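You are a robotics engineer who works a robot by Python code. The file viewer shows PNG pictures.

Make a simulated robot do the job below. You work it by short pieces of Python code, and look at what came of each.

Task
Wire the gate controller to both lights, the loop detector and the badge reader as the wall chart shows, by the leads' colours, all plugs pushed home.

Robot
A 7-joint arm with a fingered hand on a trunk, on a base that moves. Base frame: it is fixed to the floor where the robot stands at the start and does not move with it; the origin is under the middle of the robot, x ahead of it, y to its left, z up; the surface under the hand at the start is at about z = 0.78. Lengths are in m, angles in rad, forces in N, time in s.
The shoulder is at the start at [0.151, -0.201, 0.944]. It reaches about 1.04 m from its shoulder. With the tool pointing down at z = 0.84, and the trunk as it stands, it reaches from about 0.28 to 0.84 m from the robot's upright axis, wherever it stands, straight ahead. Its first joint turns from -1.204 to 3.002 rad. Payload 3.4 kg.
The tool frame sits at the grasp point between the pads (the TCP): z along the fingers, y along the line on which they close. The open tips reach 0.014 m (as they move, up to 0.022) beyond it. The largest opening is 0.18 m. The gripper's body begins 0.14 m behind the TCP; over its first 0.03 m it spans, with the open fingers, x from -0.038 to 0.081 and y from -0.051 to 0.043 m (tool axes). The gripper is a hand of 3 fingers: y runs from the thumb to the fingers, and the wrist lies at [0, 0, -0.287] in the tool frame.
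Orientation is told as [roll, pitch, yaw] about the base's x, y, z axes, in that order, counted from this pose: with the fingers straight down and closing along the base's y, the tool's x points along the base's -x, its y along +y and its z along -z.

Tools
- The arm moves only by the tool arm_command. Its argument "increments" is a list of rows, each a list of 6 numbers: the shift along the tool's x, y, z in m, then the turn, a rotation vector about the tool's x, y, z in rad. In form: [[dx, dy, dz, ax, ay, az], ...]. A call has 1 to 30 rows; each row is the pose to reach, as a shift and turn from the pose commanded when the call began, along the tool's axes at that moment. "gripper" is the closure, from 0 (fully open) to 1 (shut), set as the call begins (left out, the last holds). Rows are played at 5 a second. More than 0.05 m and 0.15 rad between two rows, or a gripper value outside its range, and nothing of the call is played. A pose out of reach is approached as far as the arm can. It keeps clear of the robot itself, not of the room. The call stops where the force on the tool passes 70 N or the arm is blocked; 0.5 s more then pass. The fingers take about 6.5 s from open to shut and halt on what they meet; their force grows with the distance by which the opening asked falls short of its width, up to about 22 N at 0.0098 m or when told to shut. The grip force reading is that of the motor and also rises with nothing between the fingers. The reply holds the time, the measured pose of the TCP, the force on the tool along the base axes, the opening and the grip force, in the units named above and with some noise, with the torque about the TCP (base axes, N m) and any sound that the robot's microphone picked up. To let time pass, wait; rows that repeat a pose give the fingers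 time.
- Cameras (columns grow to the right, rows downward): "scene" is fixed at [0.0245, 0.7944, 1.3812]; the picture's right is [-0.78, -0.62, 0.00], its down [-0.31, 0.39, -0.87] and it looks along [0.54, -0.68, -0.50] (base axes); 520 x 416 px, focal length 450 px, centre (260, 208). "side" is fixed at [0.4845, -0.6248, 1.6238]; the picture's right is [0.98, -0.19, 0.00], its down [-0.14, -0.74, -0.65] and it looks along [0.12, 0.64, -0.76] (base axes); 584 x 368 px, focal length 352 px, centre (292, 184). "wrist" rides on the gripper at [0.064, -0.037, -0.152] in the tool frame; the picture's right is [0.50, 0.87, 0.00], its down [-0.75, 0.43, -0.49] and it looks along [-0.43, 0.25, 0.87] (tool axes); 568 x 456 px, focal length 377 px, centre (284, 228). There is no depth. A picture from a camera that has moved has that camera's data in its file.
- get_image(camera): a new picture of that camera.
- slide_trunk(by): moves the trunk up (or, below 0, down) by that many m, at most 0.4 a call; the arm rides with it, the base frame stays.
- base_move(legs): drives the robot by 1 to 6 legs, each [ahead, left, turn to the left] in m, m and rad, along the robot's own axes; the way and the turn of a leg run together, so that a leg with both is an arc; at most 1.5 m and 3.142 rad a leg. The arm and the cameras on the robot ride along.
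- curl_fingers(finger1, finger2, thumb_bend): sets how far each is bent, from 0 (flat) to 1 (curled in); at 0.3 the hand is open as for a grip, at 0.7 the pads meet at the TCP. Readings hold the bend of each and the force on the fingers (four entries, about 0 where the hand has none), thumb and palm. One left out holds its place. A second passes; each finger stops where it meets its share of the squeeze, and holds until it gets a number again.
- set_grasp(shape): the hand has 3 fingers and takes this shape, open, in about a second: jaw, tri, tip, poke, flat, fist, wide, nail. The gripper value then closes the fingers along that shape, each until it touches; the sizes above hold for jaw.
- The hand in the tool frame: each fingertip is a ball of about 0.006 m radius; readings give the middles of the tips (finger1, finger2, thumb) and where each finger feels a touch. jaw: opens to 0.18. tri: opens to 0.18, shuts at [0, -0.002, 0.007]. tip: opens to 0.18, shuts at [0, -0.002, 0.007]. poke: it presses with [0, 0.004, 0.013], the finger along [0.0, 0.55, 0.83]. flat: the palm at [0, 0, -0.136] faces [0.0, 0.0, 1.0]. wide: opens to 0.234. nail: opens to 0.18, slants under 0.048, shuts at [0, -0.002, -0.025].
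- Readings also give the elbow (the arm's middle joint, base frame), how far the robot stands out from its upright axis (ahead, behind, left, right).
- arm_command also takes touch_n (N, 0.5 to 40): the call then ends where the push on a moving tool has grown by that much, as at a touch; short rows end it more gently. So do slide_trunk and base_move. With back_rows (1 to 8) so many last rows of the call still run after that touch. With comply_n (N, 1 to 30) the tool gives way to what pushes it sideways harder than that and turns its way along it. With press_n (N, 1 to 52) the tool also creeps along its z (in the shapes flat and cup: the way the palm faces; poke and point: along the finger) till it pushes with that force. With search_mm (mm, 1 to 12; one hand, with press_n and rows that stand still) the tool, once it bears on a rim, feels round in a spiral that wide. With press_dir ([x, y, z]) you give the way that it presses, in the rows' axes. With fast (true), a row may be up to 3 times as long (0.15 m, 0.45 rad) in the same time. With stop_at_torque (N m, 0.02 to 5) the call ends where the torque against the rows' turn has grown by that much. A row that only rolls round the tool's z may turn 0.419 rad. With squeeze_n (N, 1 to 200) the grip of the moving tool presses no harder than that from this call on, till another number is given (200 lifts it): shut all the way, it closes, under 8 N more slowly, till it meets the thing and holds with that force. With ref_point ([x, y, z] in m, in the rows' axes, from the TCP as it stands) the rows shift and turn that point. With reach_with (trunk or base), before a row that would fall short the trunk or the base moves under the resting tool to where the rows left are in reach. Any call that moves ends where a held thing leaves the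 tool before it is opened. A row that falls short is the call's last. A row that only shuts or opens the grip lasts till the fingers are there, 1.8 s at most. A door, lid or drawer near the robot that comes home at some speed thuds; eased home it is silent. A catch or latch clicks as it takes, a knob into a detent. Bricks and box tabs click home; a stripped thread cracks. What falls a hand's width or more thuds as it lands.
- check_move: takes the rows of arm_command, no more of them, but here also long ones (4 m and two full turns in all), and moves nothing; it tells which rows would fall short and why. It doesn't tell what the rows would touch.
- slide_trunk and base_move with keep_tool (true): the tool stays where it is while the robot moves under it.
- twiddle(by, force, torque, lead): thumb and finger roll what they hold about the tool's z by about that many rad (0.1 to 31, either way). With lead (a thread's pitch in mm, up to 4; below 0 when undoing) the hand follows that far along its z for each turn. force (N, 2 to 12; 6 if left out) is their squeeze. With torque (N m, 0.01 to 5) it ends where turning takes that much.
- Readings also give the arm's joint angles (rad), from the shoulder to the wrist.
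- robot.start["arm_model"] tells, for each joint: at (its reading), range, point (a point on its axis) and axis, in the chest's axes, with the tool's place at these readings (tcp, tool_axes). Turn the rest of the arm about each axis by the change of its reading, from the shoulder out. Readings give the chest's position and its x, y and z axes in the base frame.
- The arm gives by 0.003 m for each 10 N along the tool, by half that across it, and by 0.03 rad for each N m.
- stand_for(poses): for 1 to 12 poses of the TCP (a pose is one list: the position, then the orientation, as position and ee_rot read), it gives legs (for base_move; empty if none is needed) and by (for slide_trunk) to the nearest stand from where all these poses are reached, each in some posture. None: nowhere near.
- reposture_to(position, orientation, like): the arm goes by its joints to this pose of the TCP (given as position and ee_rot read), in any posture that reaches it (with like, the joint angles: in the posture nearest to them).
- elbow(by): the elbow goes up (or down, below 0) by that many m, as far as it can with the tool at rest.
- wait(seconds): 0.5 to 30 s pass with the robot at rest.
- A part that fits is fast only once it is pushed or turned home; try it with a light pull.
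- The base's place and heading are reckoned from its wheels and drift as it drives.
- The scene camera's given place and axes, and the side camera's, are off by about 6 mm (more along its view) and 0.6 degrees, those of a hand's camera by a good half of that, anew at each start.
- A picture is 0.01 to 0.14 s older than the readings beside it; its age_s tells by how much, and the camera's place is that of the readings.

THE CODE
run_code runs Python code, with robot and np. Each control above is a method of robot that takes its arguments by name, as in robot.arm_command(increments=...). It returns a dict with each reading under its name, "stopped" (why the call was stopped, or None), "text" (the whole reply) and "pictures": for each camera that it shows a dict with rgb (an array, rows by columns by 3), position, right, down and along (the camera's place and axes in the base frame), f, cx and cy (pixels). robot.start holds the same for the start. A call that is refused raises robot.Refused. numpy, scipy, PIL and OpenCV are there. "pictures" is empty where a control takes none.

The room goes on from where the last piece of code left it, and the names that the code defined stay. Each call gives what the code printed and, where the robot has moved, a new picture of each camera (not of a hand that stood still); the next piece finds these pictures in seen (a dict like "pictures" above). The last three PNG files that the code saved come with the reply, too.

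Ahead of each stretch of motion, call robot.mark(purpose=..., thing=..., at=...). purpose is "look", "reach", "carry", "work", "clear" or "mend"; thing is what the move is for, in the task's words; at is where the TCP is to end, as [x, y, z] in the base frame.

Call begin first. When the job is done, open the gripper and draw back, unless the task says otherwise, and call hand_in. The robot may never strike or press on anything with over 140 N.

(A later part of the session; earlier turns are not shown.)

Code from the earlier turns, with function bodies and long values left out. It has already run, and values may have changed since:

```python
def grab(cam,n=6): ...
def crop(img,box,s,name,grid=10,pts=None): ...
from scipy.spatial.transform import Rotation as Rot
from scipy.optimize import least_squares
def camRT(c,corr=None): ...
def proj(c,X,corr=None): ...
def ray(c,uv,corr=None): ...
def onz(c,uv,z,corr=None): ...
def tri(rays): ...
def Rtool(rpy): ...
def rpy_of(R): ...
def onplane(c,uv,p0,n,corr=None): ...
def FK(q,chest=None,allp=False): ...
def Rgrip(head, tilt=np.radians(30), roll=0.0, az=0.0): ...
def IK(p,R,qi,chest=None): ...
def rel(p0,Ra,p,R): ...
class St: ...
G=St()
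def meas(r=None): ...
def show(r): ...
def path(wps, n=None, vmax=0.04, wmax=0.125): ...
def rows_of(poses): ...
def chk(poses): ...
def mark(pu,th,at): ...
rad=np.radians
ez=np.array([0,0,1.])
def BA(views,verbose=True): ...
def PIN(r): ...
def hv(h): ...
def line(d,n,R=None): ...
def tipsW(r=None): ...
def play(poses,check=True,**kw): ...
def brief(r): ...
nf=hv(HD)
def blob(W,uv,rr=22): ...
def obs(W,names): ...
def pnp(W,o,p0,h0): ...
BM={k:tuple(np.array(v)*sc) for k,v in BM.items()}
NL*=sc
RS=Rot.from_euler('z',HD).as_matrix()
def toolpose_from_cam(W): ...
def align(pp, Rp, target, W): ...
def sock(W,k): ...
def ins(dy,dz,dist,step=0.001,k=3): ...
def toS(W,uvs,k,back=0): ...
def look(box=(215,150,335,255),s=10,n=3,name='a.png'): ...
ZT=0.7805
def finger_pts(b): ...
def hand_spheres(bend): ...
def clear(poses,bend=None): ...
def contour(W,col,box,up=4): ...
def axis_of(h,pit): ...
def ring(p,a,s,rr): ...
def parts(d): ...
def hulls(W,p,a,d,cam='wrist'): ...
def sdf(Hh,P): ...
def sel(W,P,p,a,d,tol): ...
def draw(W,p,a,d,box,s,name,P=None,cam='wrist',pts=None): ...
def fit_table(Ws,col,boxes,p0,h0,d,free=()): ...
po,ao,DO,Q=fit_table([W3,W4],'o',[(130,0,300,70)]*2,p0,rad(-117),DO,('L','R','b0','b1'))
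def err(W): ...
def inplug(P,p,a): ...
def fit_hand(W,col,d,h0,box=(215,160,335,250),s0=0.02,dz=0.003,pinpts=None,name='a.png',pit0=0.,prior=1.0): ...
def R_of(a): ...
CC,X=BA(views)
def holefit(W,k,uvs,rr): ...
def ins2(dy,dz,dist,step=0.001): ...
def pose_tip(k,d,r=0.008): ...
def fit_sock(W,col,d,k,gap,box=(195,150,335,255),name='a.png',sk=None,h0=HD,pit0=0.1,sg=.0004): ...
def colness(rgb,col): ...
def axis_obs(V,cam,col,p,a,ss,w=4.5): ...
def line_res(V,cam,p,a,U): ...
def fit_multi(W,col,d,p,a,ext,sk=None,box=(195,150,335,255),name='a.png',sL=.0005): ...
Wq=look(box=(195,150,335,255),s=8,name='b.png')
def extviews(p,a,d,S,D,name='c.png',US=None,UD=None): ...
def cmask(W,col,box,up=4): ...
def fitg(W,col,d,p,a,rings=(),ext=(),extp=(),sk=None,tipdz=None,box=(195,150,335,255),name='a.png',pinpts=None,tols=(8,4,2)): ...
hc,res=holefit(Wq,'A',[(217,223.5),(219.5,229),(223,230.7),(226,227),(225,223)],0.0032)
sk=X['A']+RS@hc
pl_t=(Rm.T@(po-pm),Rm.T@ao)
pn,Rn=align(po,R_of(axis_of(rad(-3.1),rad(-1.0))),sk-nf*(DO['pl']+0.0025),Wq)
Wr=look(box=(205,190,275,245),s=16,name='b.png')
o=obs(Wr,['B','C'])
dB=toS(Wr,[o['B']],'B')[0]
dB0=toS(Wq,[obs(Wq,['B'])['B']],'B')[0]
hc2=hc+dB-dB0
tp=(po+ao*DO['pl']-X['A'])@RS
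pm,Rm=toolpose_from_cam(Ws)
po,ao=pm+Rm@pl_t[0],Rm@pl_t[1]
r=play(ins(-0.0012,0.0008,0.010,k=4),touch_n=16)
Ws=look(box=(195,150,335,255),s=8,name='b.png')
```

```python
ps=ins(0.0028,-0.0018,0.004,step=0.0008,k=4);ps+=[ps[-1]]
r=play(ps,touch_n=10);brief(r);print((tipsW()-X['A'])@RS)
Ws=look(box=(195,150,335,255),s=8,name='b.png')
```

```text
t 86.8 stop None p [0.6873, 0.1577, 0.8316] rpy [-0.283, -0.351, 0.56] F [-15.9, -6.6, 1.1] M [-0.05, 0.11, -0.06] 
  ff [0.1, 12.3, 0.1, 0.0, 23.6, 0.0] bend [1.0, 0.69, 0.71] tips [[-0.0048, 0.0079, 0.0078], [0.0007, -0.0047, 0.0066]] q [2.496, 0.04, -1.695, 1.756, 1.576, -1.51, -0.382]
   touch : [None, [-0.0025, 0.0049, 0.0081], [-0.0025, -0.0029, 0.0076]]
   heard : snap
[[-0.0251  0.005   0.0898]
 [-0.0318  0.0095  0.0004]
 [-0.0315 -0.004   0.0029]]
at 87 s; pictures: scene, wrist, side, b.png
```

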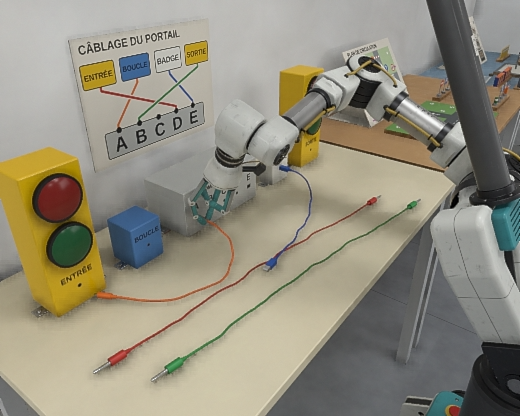

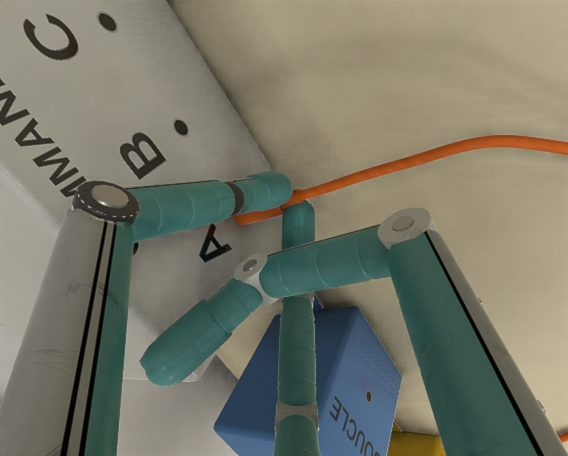

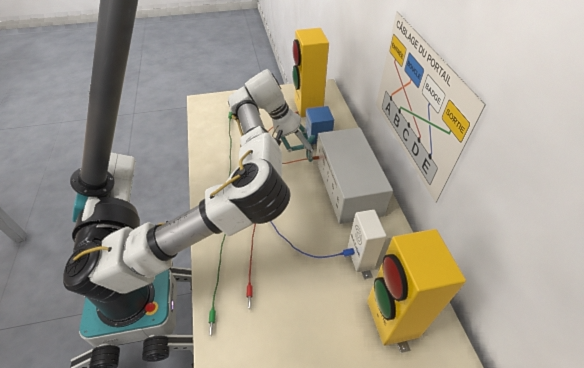

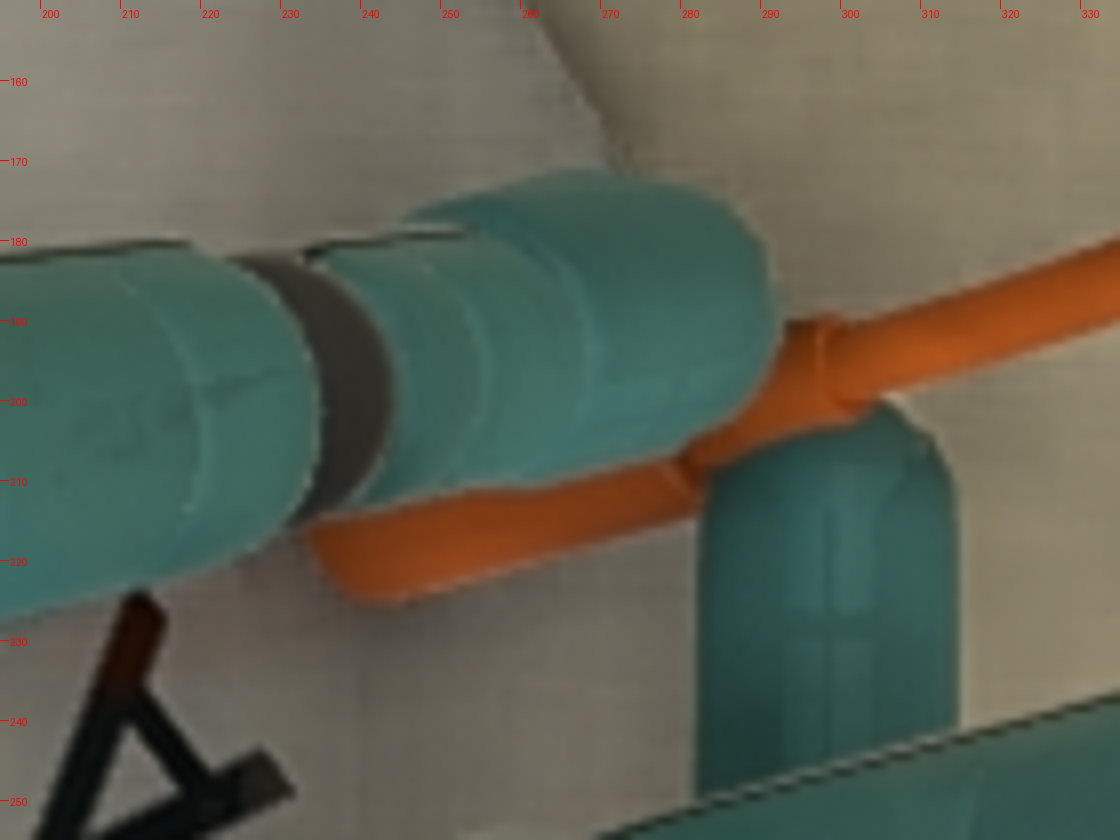

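```python
ps=ins(-0.0025,0,-0.009,step=0.0022);ps+=[ps[-1]]
r=play(ps);brief(r);print((tipsW()-X['A'])@RS)
mark('clear','orange lead plug',G.p)
r=robot.curl_fingers(finger2=0.63,thumb_bend=0.63);G.last=r;brief(r)
Wt=look(box=(195,150,335,255),s=8,name='a.png')
S=grab('scene',3);D=grab('side',3)
crop(S,(70,230,300,330),5,'b.png');crop(D,(270,95,330,145),18,'c.png')
```

```text
t 88.6 stop None p [0.6843, 0.1576, 0.8306] rpy [-0.282, -0.358, 0.56] F [-0.2, 1.5, -0.2] M [0.03, 0.03, 0.01] 
  ff [0.0, 12.2, 0.0, 0.1, 11.8, 0.1] bend [1.0, 0.7, 0.7] tips [[-0.0058, 0.0047, 0.0067], [-0.0002, -0.0075, 0.0066]] q [2.499, 0.054, -1.689, 1.785, 1.567, -1.51, -0.363]
   touch : [None, [-0.0042, 0.0019, 0.0081], [-0.0015, -0.0042, 0.0078]]
[[-0.0286  0.0046  0.0888]
 [-0.0331  0.0073  0.0016]
 [-0.0326 -0.0061  0.003 ]]
t 89.5 stop None p [0.6844, 0.1573, 0.8305] rpy [-0.282, -0.358, 0.56] F [0.4, 0.0, -0.1] M [-0.01, -0.01, 0.0] 
  ff [0.0, 0.0, 0.0, 0.0, 0.0, 0.0] bend [1.0, 0.63, 0.63] tips [[-0.0196, 0.0113, 0.0068], [-0.0003, -0.0213, 0.0067]] q [2.499, 0.054, -1.689, 1.785, 1.567, -1.51, -0.363]
   mean force : [-0.08, 0.2, -0.18]
at 90 s; pictures: scene, wrist, side, a.png, b.png, c.png
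```

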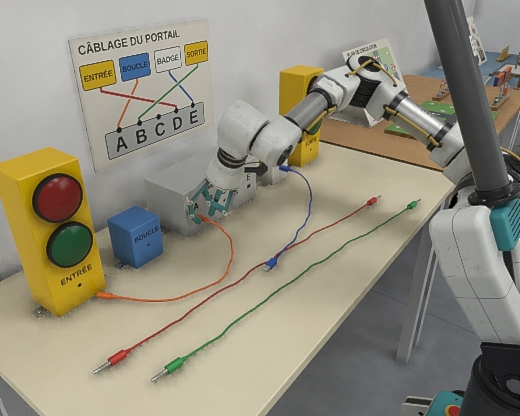

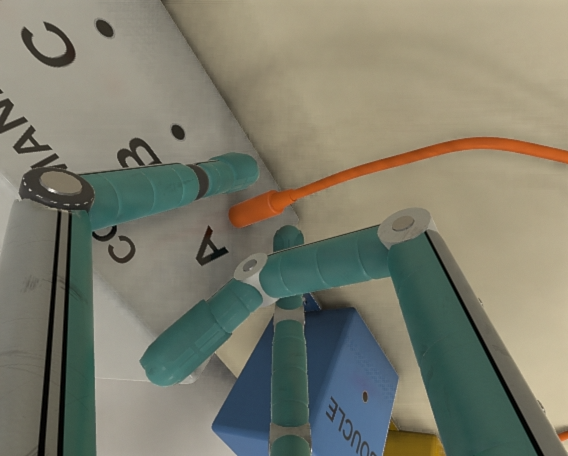

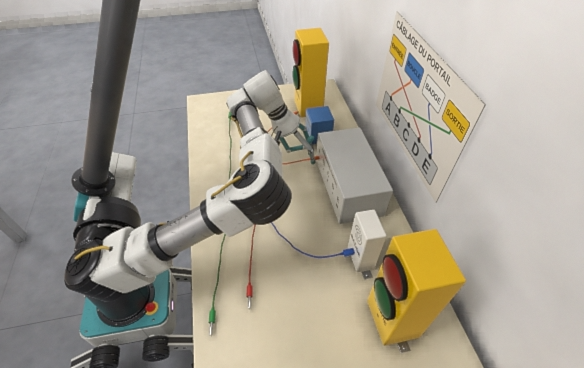

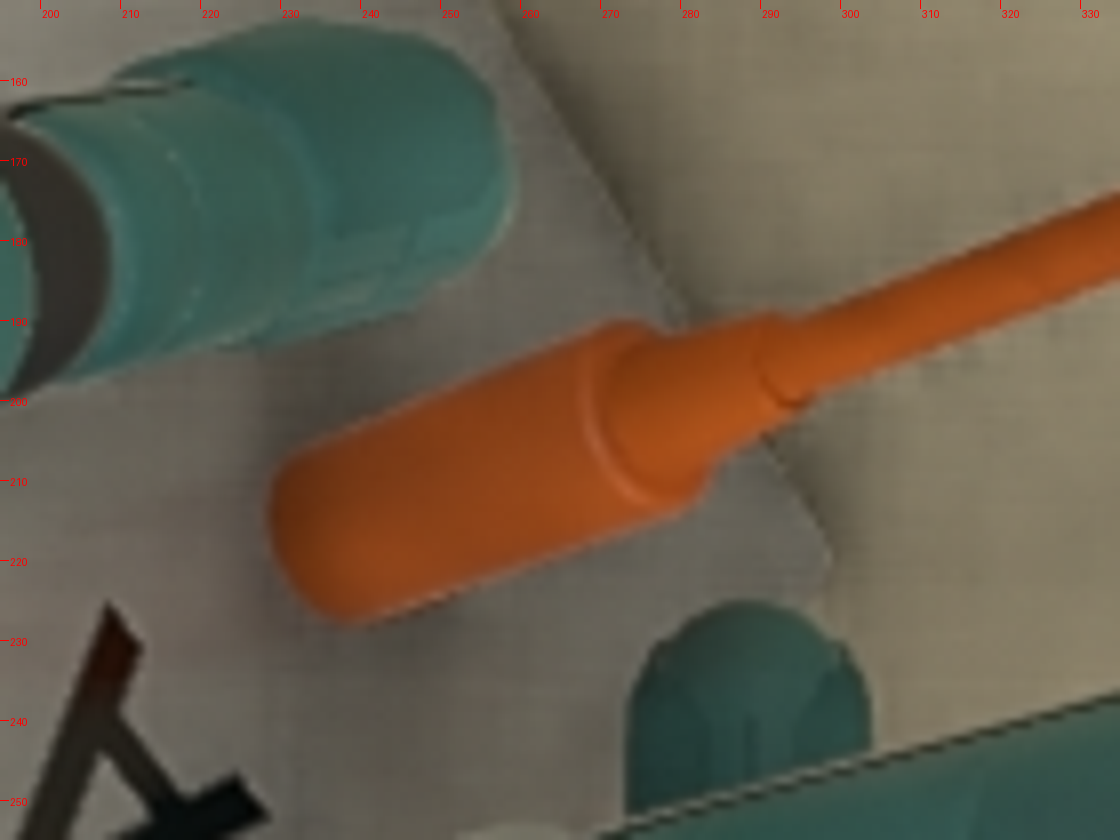

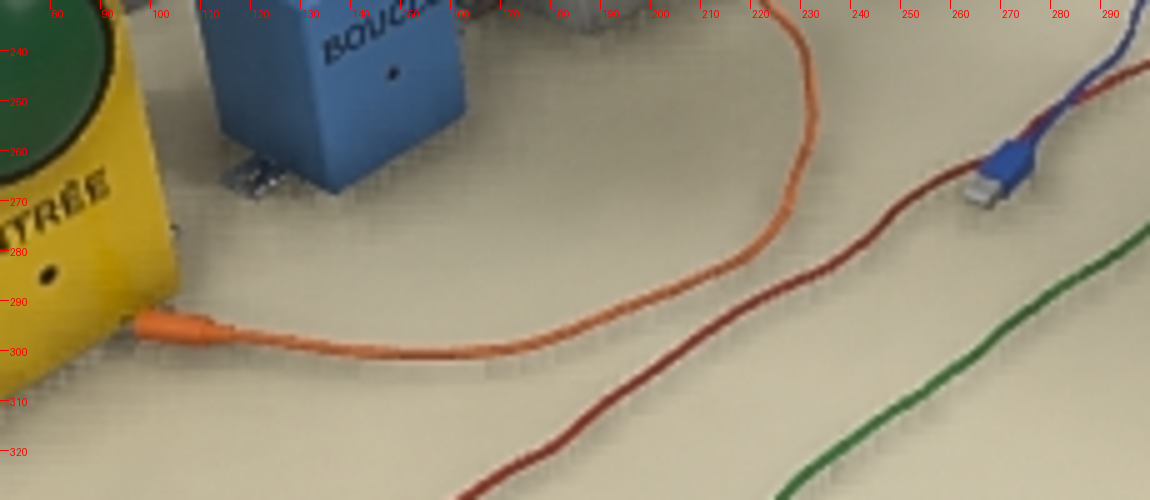

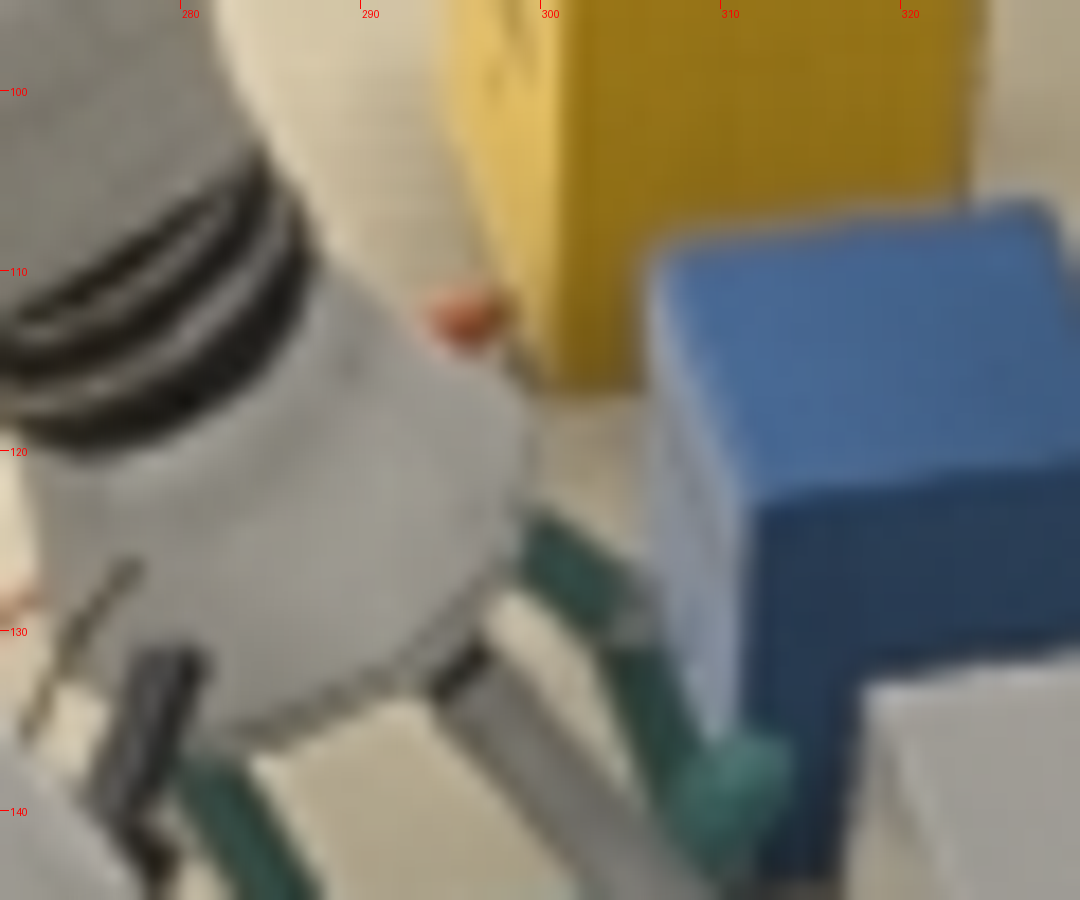

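```python
pb=onz(S,(271,263.6),ZT+.006,CC['scene']);pb2=onz(S,(266.2,268.6),ZT+.006,CC['scene']);print(pb,np.degrees(np.arctan2(*(pb2-pb)[1::-1])))
h=np.arctan2(*(pb2-pb)[1::-1]);AZ2=rad(-22)
R=Rgrip(h,rad(28),0,AZ2)
p=pb-0.02*hv(h)+ez*0.025-R@PIN(0.009)
ps=path([(G.p+np.array([-0.018,0,0.035]),G.R),(np.array([0.58,0.145,0.87]),None),(p,R)],vmax=0.025)
print(len(ps),clear(ps))
mark('reach','blue lead plug',p)
r=play(ps);brief(r)
Wu=look(box=(190,130,370,270),s=6.5)
```

```text
[0.4988 0.1574 0.7865] 97.23839020975684
18 {'ctl': (0.0168, 0, 34)}
t 94.4 stop None p [0.5011, 0.1297, 0.8157] rpy [-0.193, -0.45, 2.122] F [0.2, -0.3, 0.2] M [0.01, -0.01, 0.02] 
  ff [0.0, 0.0, 0.0, 0.0, 0.1, 0.0] bend [1.0, 0.63, 0.63] tips [[-0.0186, 0.0113, 0.0066], [-0.0003, -0.0213, 0.0067]] q [2.208, 0.517, -1.351, 2.269, 1.84, -1.22, -1.855]
at 94 s; pictures: scene, wrist, side, a.png
```

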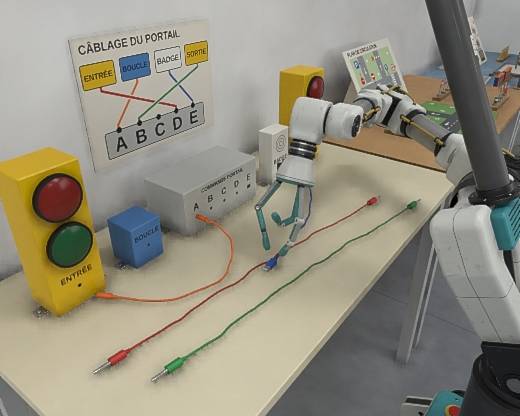

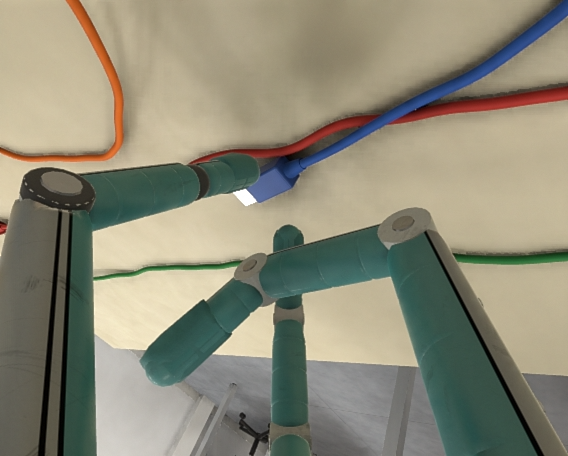

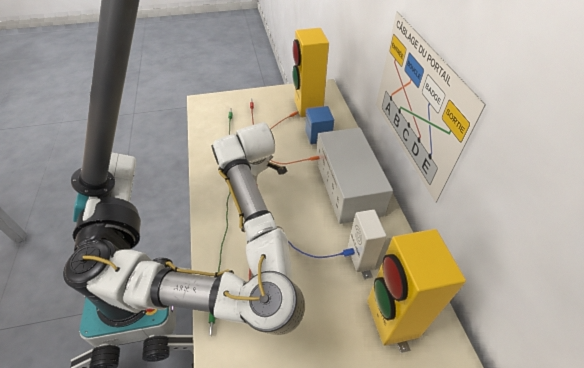

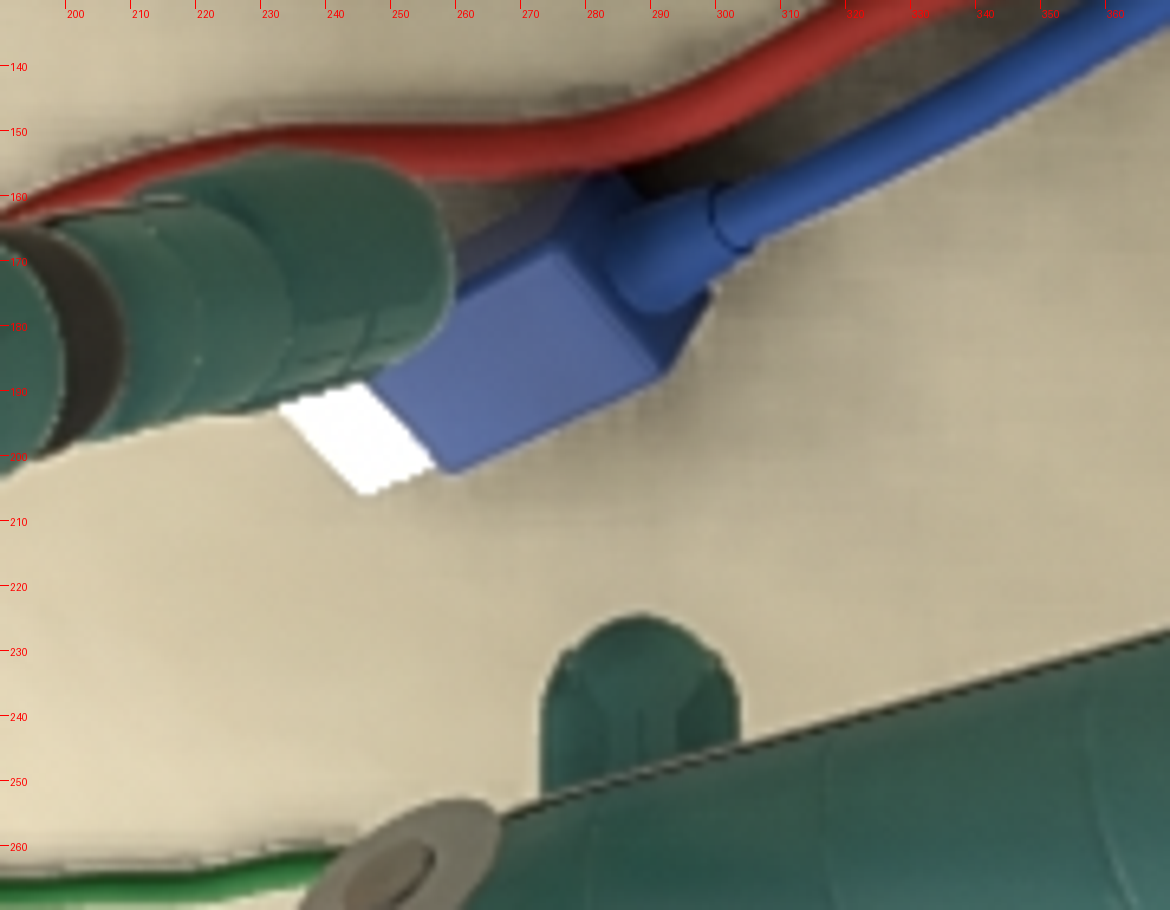

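```python
ou=dict(trn=(275.2,167.2),trf=(292.5,187.2),tff=(259.5,203.5),brn=(283.3,155.3),brf=(299.7,174.8),nf=(246,206.3))
pp,Rp=pnp(Wu,ou,pb,h)
def pnp_table(W,o,p0,h0):
    M=np.array([BM[k] for k in o]);U=np.array(list(o.values()))
    f=lambda x:(proj(W,Rot.from_euler('z',x[2]).apply(M)+np.r_[x[:2],ZT+.0053],CC['wrist'])-U).ravel()
    s=least_squares(f,np.r_[p0[:2],h0],x_scale=[.001,.001,.02]);print(s.x,np.degrees(s.x[2]),s.fun.round(1));return np.r_[s.x[:2],ZT+.0053],s.x[2]
pp,h=pnp_table(Wu,ou,pb,h)
red=np.array([onz(Wu,uv,ZT+.0023,CC['wrist']) for uv in [(195,164),(212,157),(232,152.6),(255,153),(275,152.5),(292,149),(305,141),(322,131),(345,122),(370,120)]])
print(inplug(red,pp,hv(h))[:,:2].T);print(inplug(tipsW()[1:],pp,hv(h)),err(Wu))
```

```text
front [0.4974 0.1731 0.7838] rpy deg [ 0.0481  0.283  98.821 ] rms 0.14 sd [0.0007 0.0012 0.0012 0.0154 0.0118 0.0062]
[0.4983 0.1715 1.7248] 98.82469058644658 [ 0.  -0.2  0.4  0.  -0.5  0.2 -0.1 -0.4  0.3  0.  -0.3  0.6]
[[ 0.0262  0.0111 -0.0032 -0.0157 -0.0264 -0.0362 -0.0453 -0.0562 -0.0683 -0.0783]
 [-0.03   -0.0275 -0.0233 -0.0163 -0.011  -0.0081 -0.0082 -0.0082 -0.0065 -0.0017]]
[[-0.0266  0.0207  0.0302]
 [-0.0319 -0.0163  0.0278]] [ 0.      0.0004 -0.0002]
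at 94 s; pictures: none, as the robot has not moved
```

```python
R=Rgrip(h,rad(28),0,AZ2);Rh=R_of(hv(h));tT=np.array([0,-0.0218,0.007]);e=err(Wu)
def at_thumb(s,l,z): q=pp+Rh@np.array([s,l,0]);q[2]=z;return q-R@tT+e
pg=at_thumb(-0.0305,-0.018,0.7904)
mark('reach','blue lead plug',pg)
ps=path([(at_thumb(0.0,-0.0145,0.799),R),(at_thumb(-0.002,-0.0148,0.7898),R),(at_thumb(-0.018,-0.0155,0.7897),R),(pg,R)],vmax=0.007)
r=play(ps);brief(r);print(inplug(tipsW()[1:],pp,hv(h)))
Wv=look(box=(190,120,370,270),s=6.5)
```

```text
t 97.7 stop None p [0.5012, 0.1319, 0.7909] rpy [-0.192, -0.451, 2.149] F [0.4, -0.3, 0.1] M [0.01, 0.02, 0.0] 
  ff [0.0, 0.0, 0.1, 0.1, 0.1, 0.0] bend [1.0, 0.63, 0.63] tips [[-0.0186, 0.0113, 0.0066], [-0.0003, -0.0213, 0.0067]] q [2.176, 0.517, -1.382, 2.276, 1.803, -1.201, -1.885]
[[-0.0249  0.0207  0.0054]
 [-0.0292 -0.0164  0.003 ]]
at 98 s; pictures: scene, wrist, side, a.png
```

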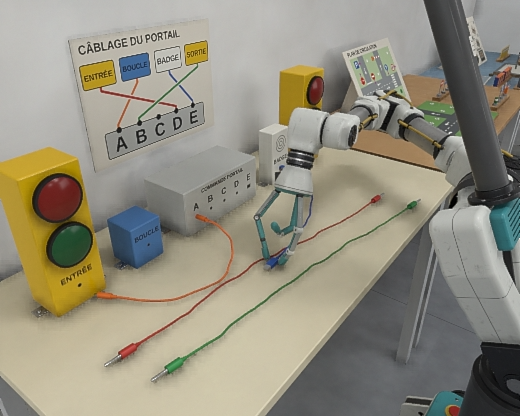

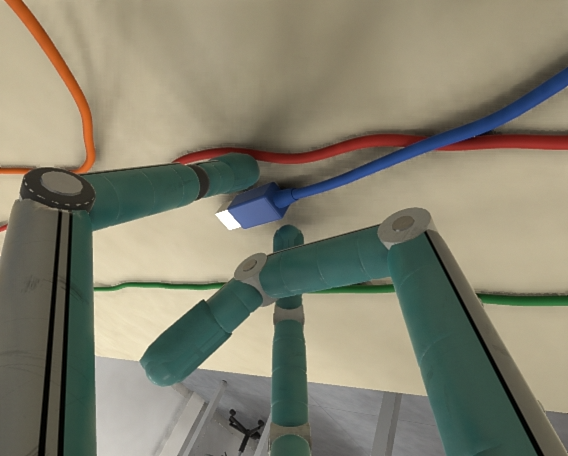

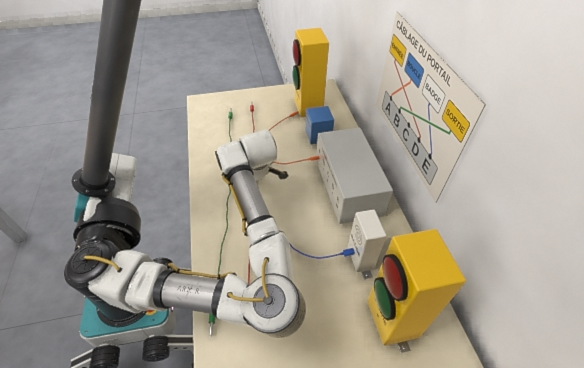

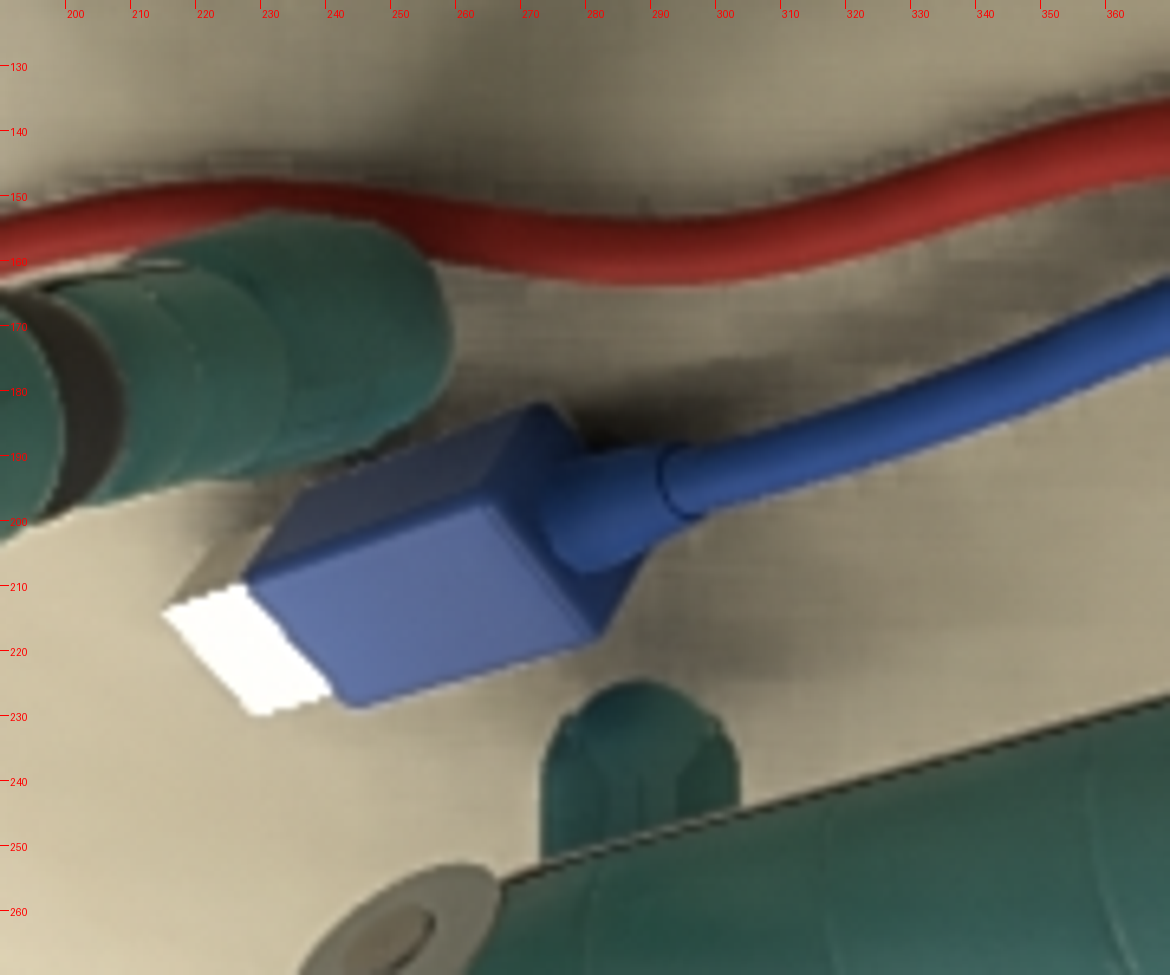

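```python
ov=dict(trn=(264.7,195.8),trf=(282.4,218.5),tff=(244.2,229.6),tfn=(227.2,208.7),brn=(273.5,181.3),bfn=(236.3,195.4),nn=(214.8,214),nf=(229.5,230.4))
p1,R1=pnp(Wv,ov,pp,h);t=inplug(tipsW()[1:],p1,R1[:,0]);print(t)
r=robot.curl_fingers(finger2=0.72,thumb_bend=0.705);G.last=r;brief(r);print(inplug(tipsW()[1:],p1,R1[:,0]))
Ww=look(box=(190,120,370,270),s=6.5)
```

```text
front [0.4994 0.1675 0.7853] rpy deg [ 0.7358  1.6397 95.5919] rms 0.4 sd [0.0006 0.001  0.0009 0.0115 0.0083 0.0055]
[[-0.0221  0.0198  0.0053]
 [-0.0242 -0.0174  0.0028]]
t 98.8 stop None p [0.5025, 0.1307, 0.794] rpy [-0.194, -0.453, 2.148] F [0.3, 1.1, 4.4] M [0.04, -0.01, -0.02] 
  ff [0.0, 9.7, 0.0, 0.1, 11.0, 0.0] bend [1.0, 0.67, 0.7] tips [[-0.0072, 0.0119, 0.007], [-0.0001, -0.01, 0.0077]] q [2.178, 0.518, -1.381, 2.274, 1.805, -1.199, -1.887]
   mean force : [0.56, 0.28, 2.38]
   touch : [None, [-0.0068, 0.0075, 0.0081], [-0.0012, -0.0055, 0.0082]]
[[-0.0325  0.0145  0.0027]
 [-0.0295 -0.0084  0.0029]]
at 99 s; pictures: scene, wrist, side, a.png
```

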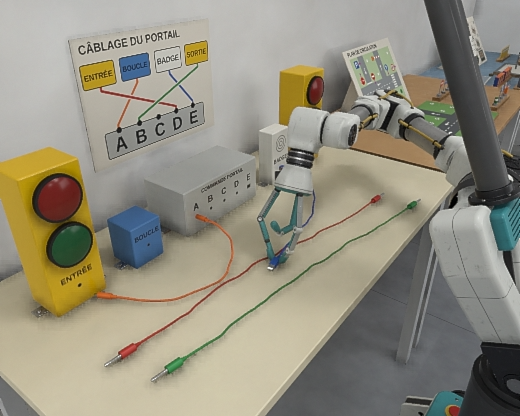

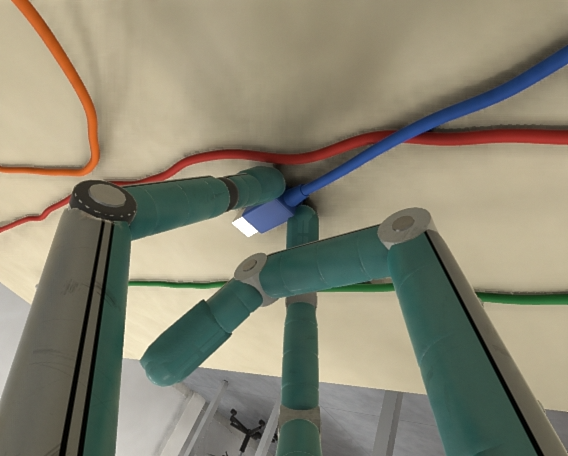

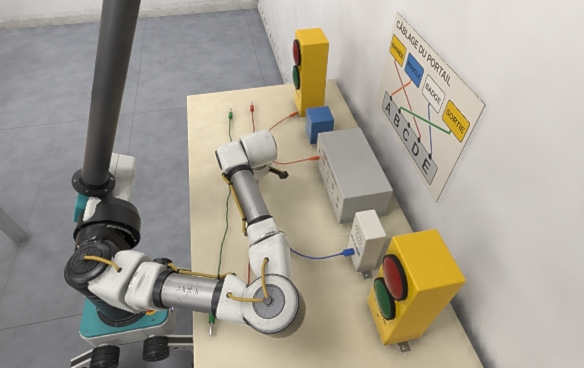

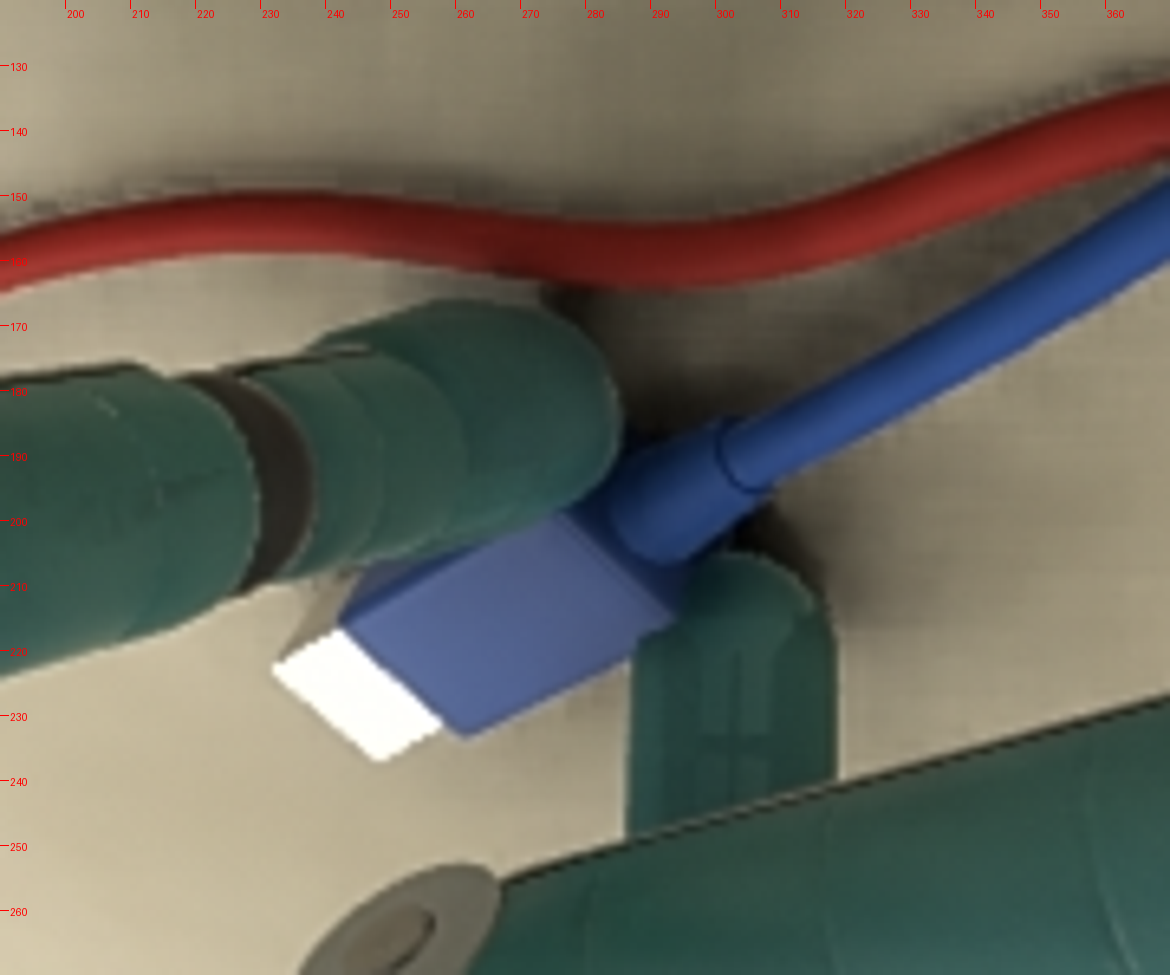

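```python
ow=dict(trf=(294.6,215.2),tff=(261.5,234),tfn=(241.5,215.3),nn=(231.5,222.8),nf=(248.2,237.4))
p1,R1=pnp(Ww,ow,pp,h);print(inplug(tipsW()[1:],p1,R1[:,0]))
p_,R_=meas();print(inplug(np.array(r['touch'][1:])@R_.T+p_,p1,R1[:,0]))
p1,h1=pnp_table(Ww,ow,p1,h);print(inplug(tipsW()[1:],p1,hv(h1)))
```

```text
front [0.4947 0.1607 0.7857] rpy deg [  1.1008   0.9152 106.243 ] rms 0.34 sd [0.0012 0.0018 0.0016 0.0195 0.0142 0.0099]
[[-0.024   0.0138  0.0028]
 [-0.0253 -0.0092  0.0028]]
[[-0.0229  0.0094  0.0024]
 [-0.025  -0.0046  0.0021]]
[0.4947 0.1608 1.8481] 105.88899632365333 [ 0.9 -0.4 -0.4 -0.2 -0.7  0.3  0.3  0.5 -0.4  0. ]
[[-0.0241  0.0137  0.0031]
 [-0.0253 -0.0093  0.0032]]
at 99 s; pictures: none, as the robot has not moved
```

```python
pn,Rn=align(p1,R_of(hv(h1+rad(4))),X['E']-nf*(NL+0.018)-ez*0.002,Ww)
mark('carry','blue lead plug',pn)
ps=path([(G.p+ez*0.02,G.R),(np.array([0.555,0.06,0.85]),None),(np.array([0.625,-0.025,0.84]),Rn),(pn,Rn)],vmax=0.02,wmax=0.1)
print(len(ps),clear(ps))
r=play(ps);brief(r)
Wx=look(box=(200,150,340,270),s=8)
```

```text
26 {}
t 104.5 stop None p [0.6663, -0.0414, 0.8261] rpy [-0.194, -0.448, 0.257] F [-0.8, 0.3, -0.4] M [-0.02, 0.02, 0.01] 
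  ff [0.0, 9.9, 0.1, 0.0, 9.8, 0.0] bend [1.0, 0.67, 0.7] tips [[-0.007, 0.0153, 0.0077], [0.0002, -0.006, 0.0083]] q [2.466, 0.559, -1.662, 2.239, 1.47, -1.588, -0.117]
   touch : [None, [-0.006, 0.0109, 0.0075], [-0.0013, -0.0024, 0.0079]]
at 105 s; pictures: scene, wrist, side, a.png
```

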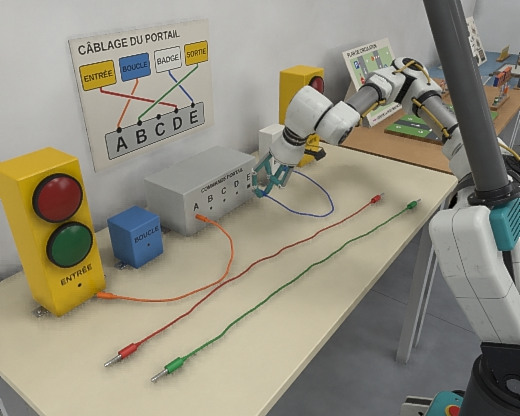

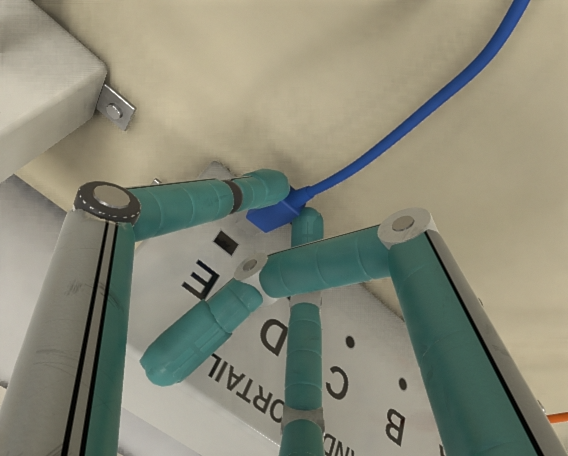

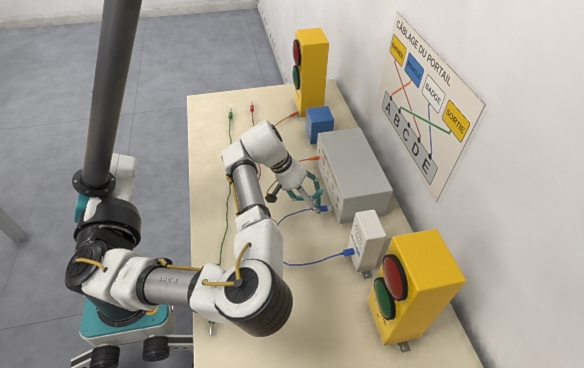

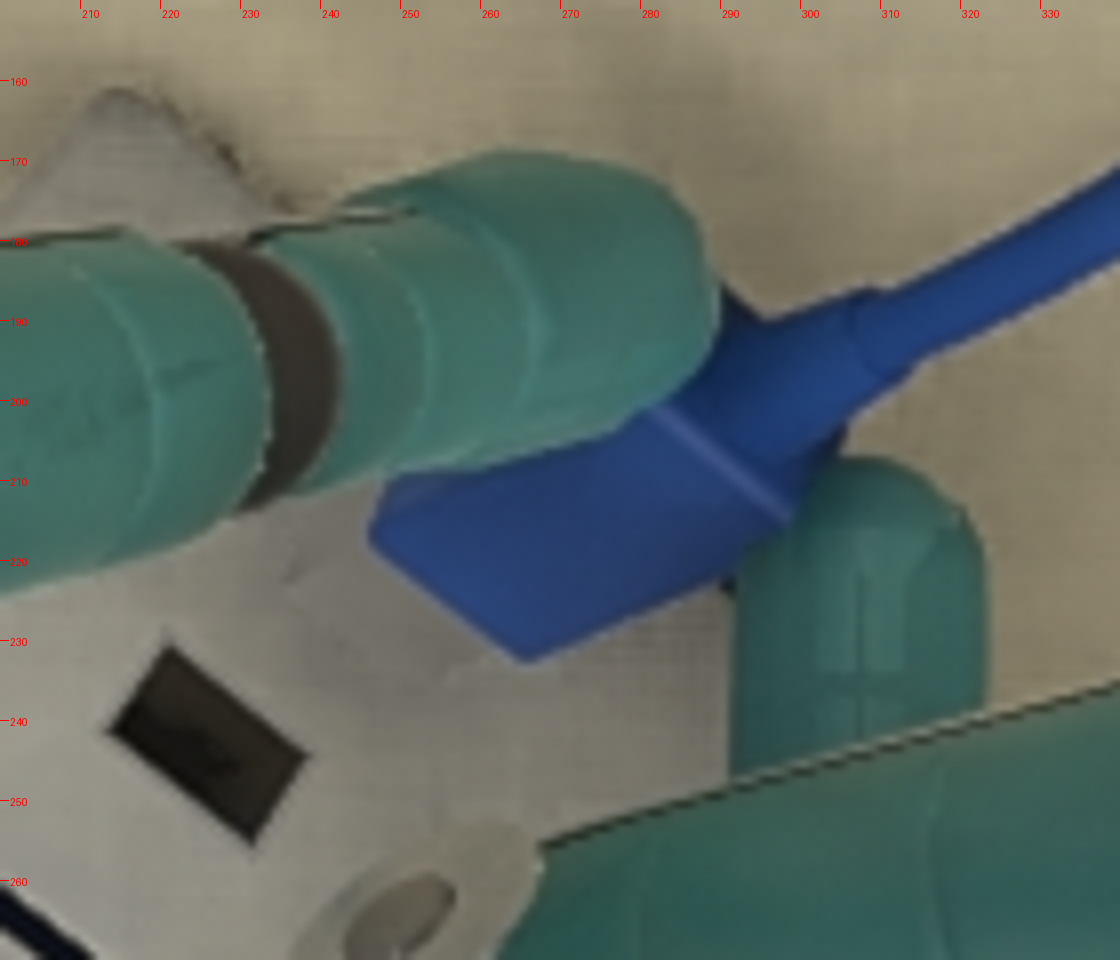

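```python
def pnp2(W,o,edges,p0,h0,tipdz=0.003,name='a.png',box=(205,175,325,265)):
    pm,Rm=toolpose_from_cam(W);tp=pm+np.array(W['r']['fingertips'][1:])@Rm.T
    def f(x):
        Rp=Rot.from_euler('xyz',x[3:]).as_matrix();q={k:proj(W,Rp@np.array(v)+x[:3],CC['wrist']) for k,v in BM.items()}
        out=[(q[k]-uv)/0.5 for k,uv in o.items()]
        for a,b,uv in edges:
            t=q[b]-q[a];t/=np.linalg.norm(t);out.append([(np.array(uv)-q[a])@[-t[1],t[0]]/0.4])
        if tipdz is not None:m=(tp.mean(0)-x[:3])@Rp;out.append([(m[1]-.001)/.001,(m[2]-tipdz)/.001])
        return np.concatenate(out)
    s=least_squares(f,np.r_[p0,0,0,h0],x_scale=[.001]*3+[.02]*3);cov=np.linalg.inv(s.jac.T@s.jac);Rp=Rot.from_euler('xyz',s.x[3:]).as_matrix()
    print('front',s.x[:3],'rpy deg',np.degrees(s.x[3:]),'res',s.fun.round(1),'sd',np.sqrt(np.diag(cov)),'\n tips',(tp-s.x[:3])@Rp)
    im=W['rgb'].astype(float);im=np.clip((im-70)*2.5,0,255).astype(np.uint8)
    crop(im,box,9,name,pts=proj(W,np.array(list(BM.values()))@Rp.T+s.x[:3],CC['wrist']))
    return s.x[:3],Rp
ox=dict(tfn=(245.4,217.3),tff=(265.9,233.4),nn=(235.4,222.9))
ex=[('trn','trf',(282.8,201.3)),('trn','trf',(298.8,214.2)),('tff','trf',(289.4,222.5)),('brn','brf',(290.6,185.3)),('brn','brf',(295,189.2)),('trf','brf',(305.8,205)),('tfn','bfn',(248.2,210.4))]
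pp,Rp=pnp2(Wx,ox,ex,G.p+nf*.03,0.)
sk=sock(Wx,'E');print(sk,X['E'],(pp+Rp[:,0]*NL-sk)@RS)
```

```text
front [ 0.6976 -0.0412  0.8166] rpy deg [-8.2061  1.2707 -5.8618] res [-0.  -0.2 -0.2 -1.1 -0.2  0.7  0.5 -0.4  0.1 -0.3 -0.2 -0.3 -0.6  0.6 -0.2] sd [0.0008 0.0002 0.0006 0.0246 0.0093 0.0118] 
 tips [[-0.0261  0.0128  0.0043]
 [-0.0263 -0.0095  0.0012]]
[ 0.7268 -0.0419  0.8225] [ 0.7275 -0.0422  0.8235] [-0.0175 -0.0001 -0.0062]
at 105 s; pictures: a.png
```

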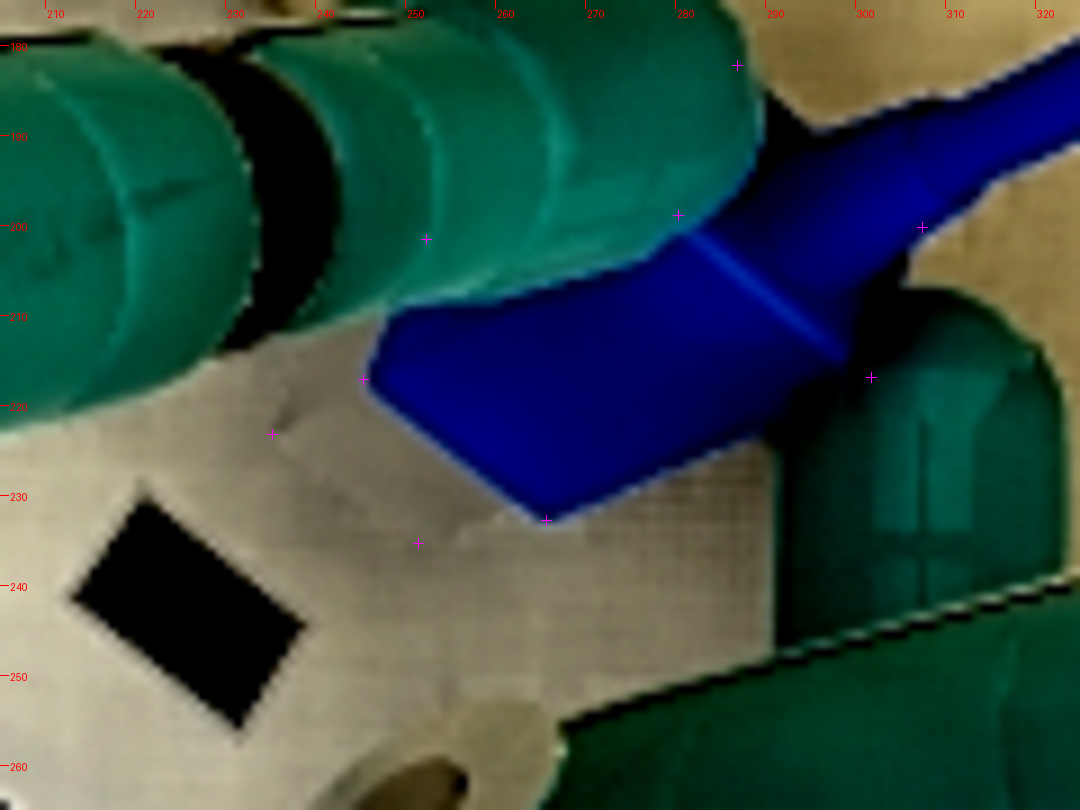

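```python
pm,Rm=toolpose_from_cam(Wx);pl_t=(Rm.T@(pp-pm),Rm.T@Rp)
pn,Rn=align(pp,Rp,sk-nf*(NL+0.003),Wx)
mark('carry','blue lead plug',pn)
r=play(path([(pn,Rn)],vmax=0.008,wmax=0.06));brief(r)
Wy=look(box=(215,175,315,255),s=12,name='b.png')
pp,Rp=pnp2(Wy,ox,ex,G.p+nf*.03,0.)
```

```text
t 106.4 stop None p [0.6821, -0.049, 0.8311] rpy [-0.048, -0.515, 0.306] F [1.0, -0.3, -0.1] M [0.04, 0.03, 0.0] 
  ff [0.0, 10.0, 0.1, 0.1, 10.0, 0.1] bend [1.0, 0.67, 0.7] tips [[-0.007, 0.0153, 0.0077], [0.0002, -0.006, 0.0083]] q [2.423, 0.714, -1.642, 2.283, 1.401, -1.417, -0.264]
   touch : [None, [-0.0059, 0.0107, 0.0085], [-0.0004, -0.003, 0.0082]]
front [ 0.7139 -0.0437  0.8235] rpy deg [ 0.1294 -0.0566  0.9989] res [-0.  -0.2 -0.2 -1.1 -0.2  0.7  0.5 -0.4  0.1 -0.3 -0.2 -0.3 -0.6  0.6 -0.2] sd [0.0007 0.0004 0.0006 0.0244 0.0088 0.0122] 
 tips [[-0.0261  0.0128  0.0043]
 [-0.0263 -0.0095  0.0012]]
at 106 s; pictures: scene, wrist, side, b.png, a.png
```

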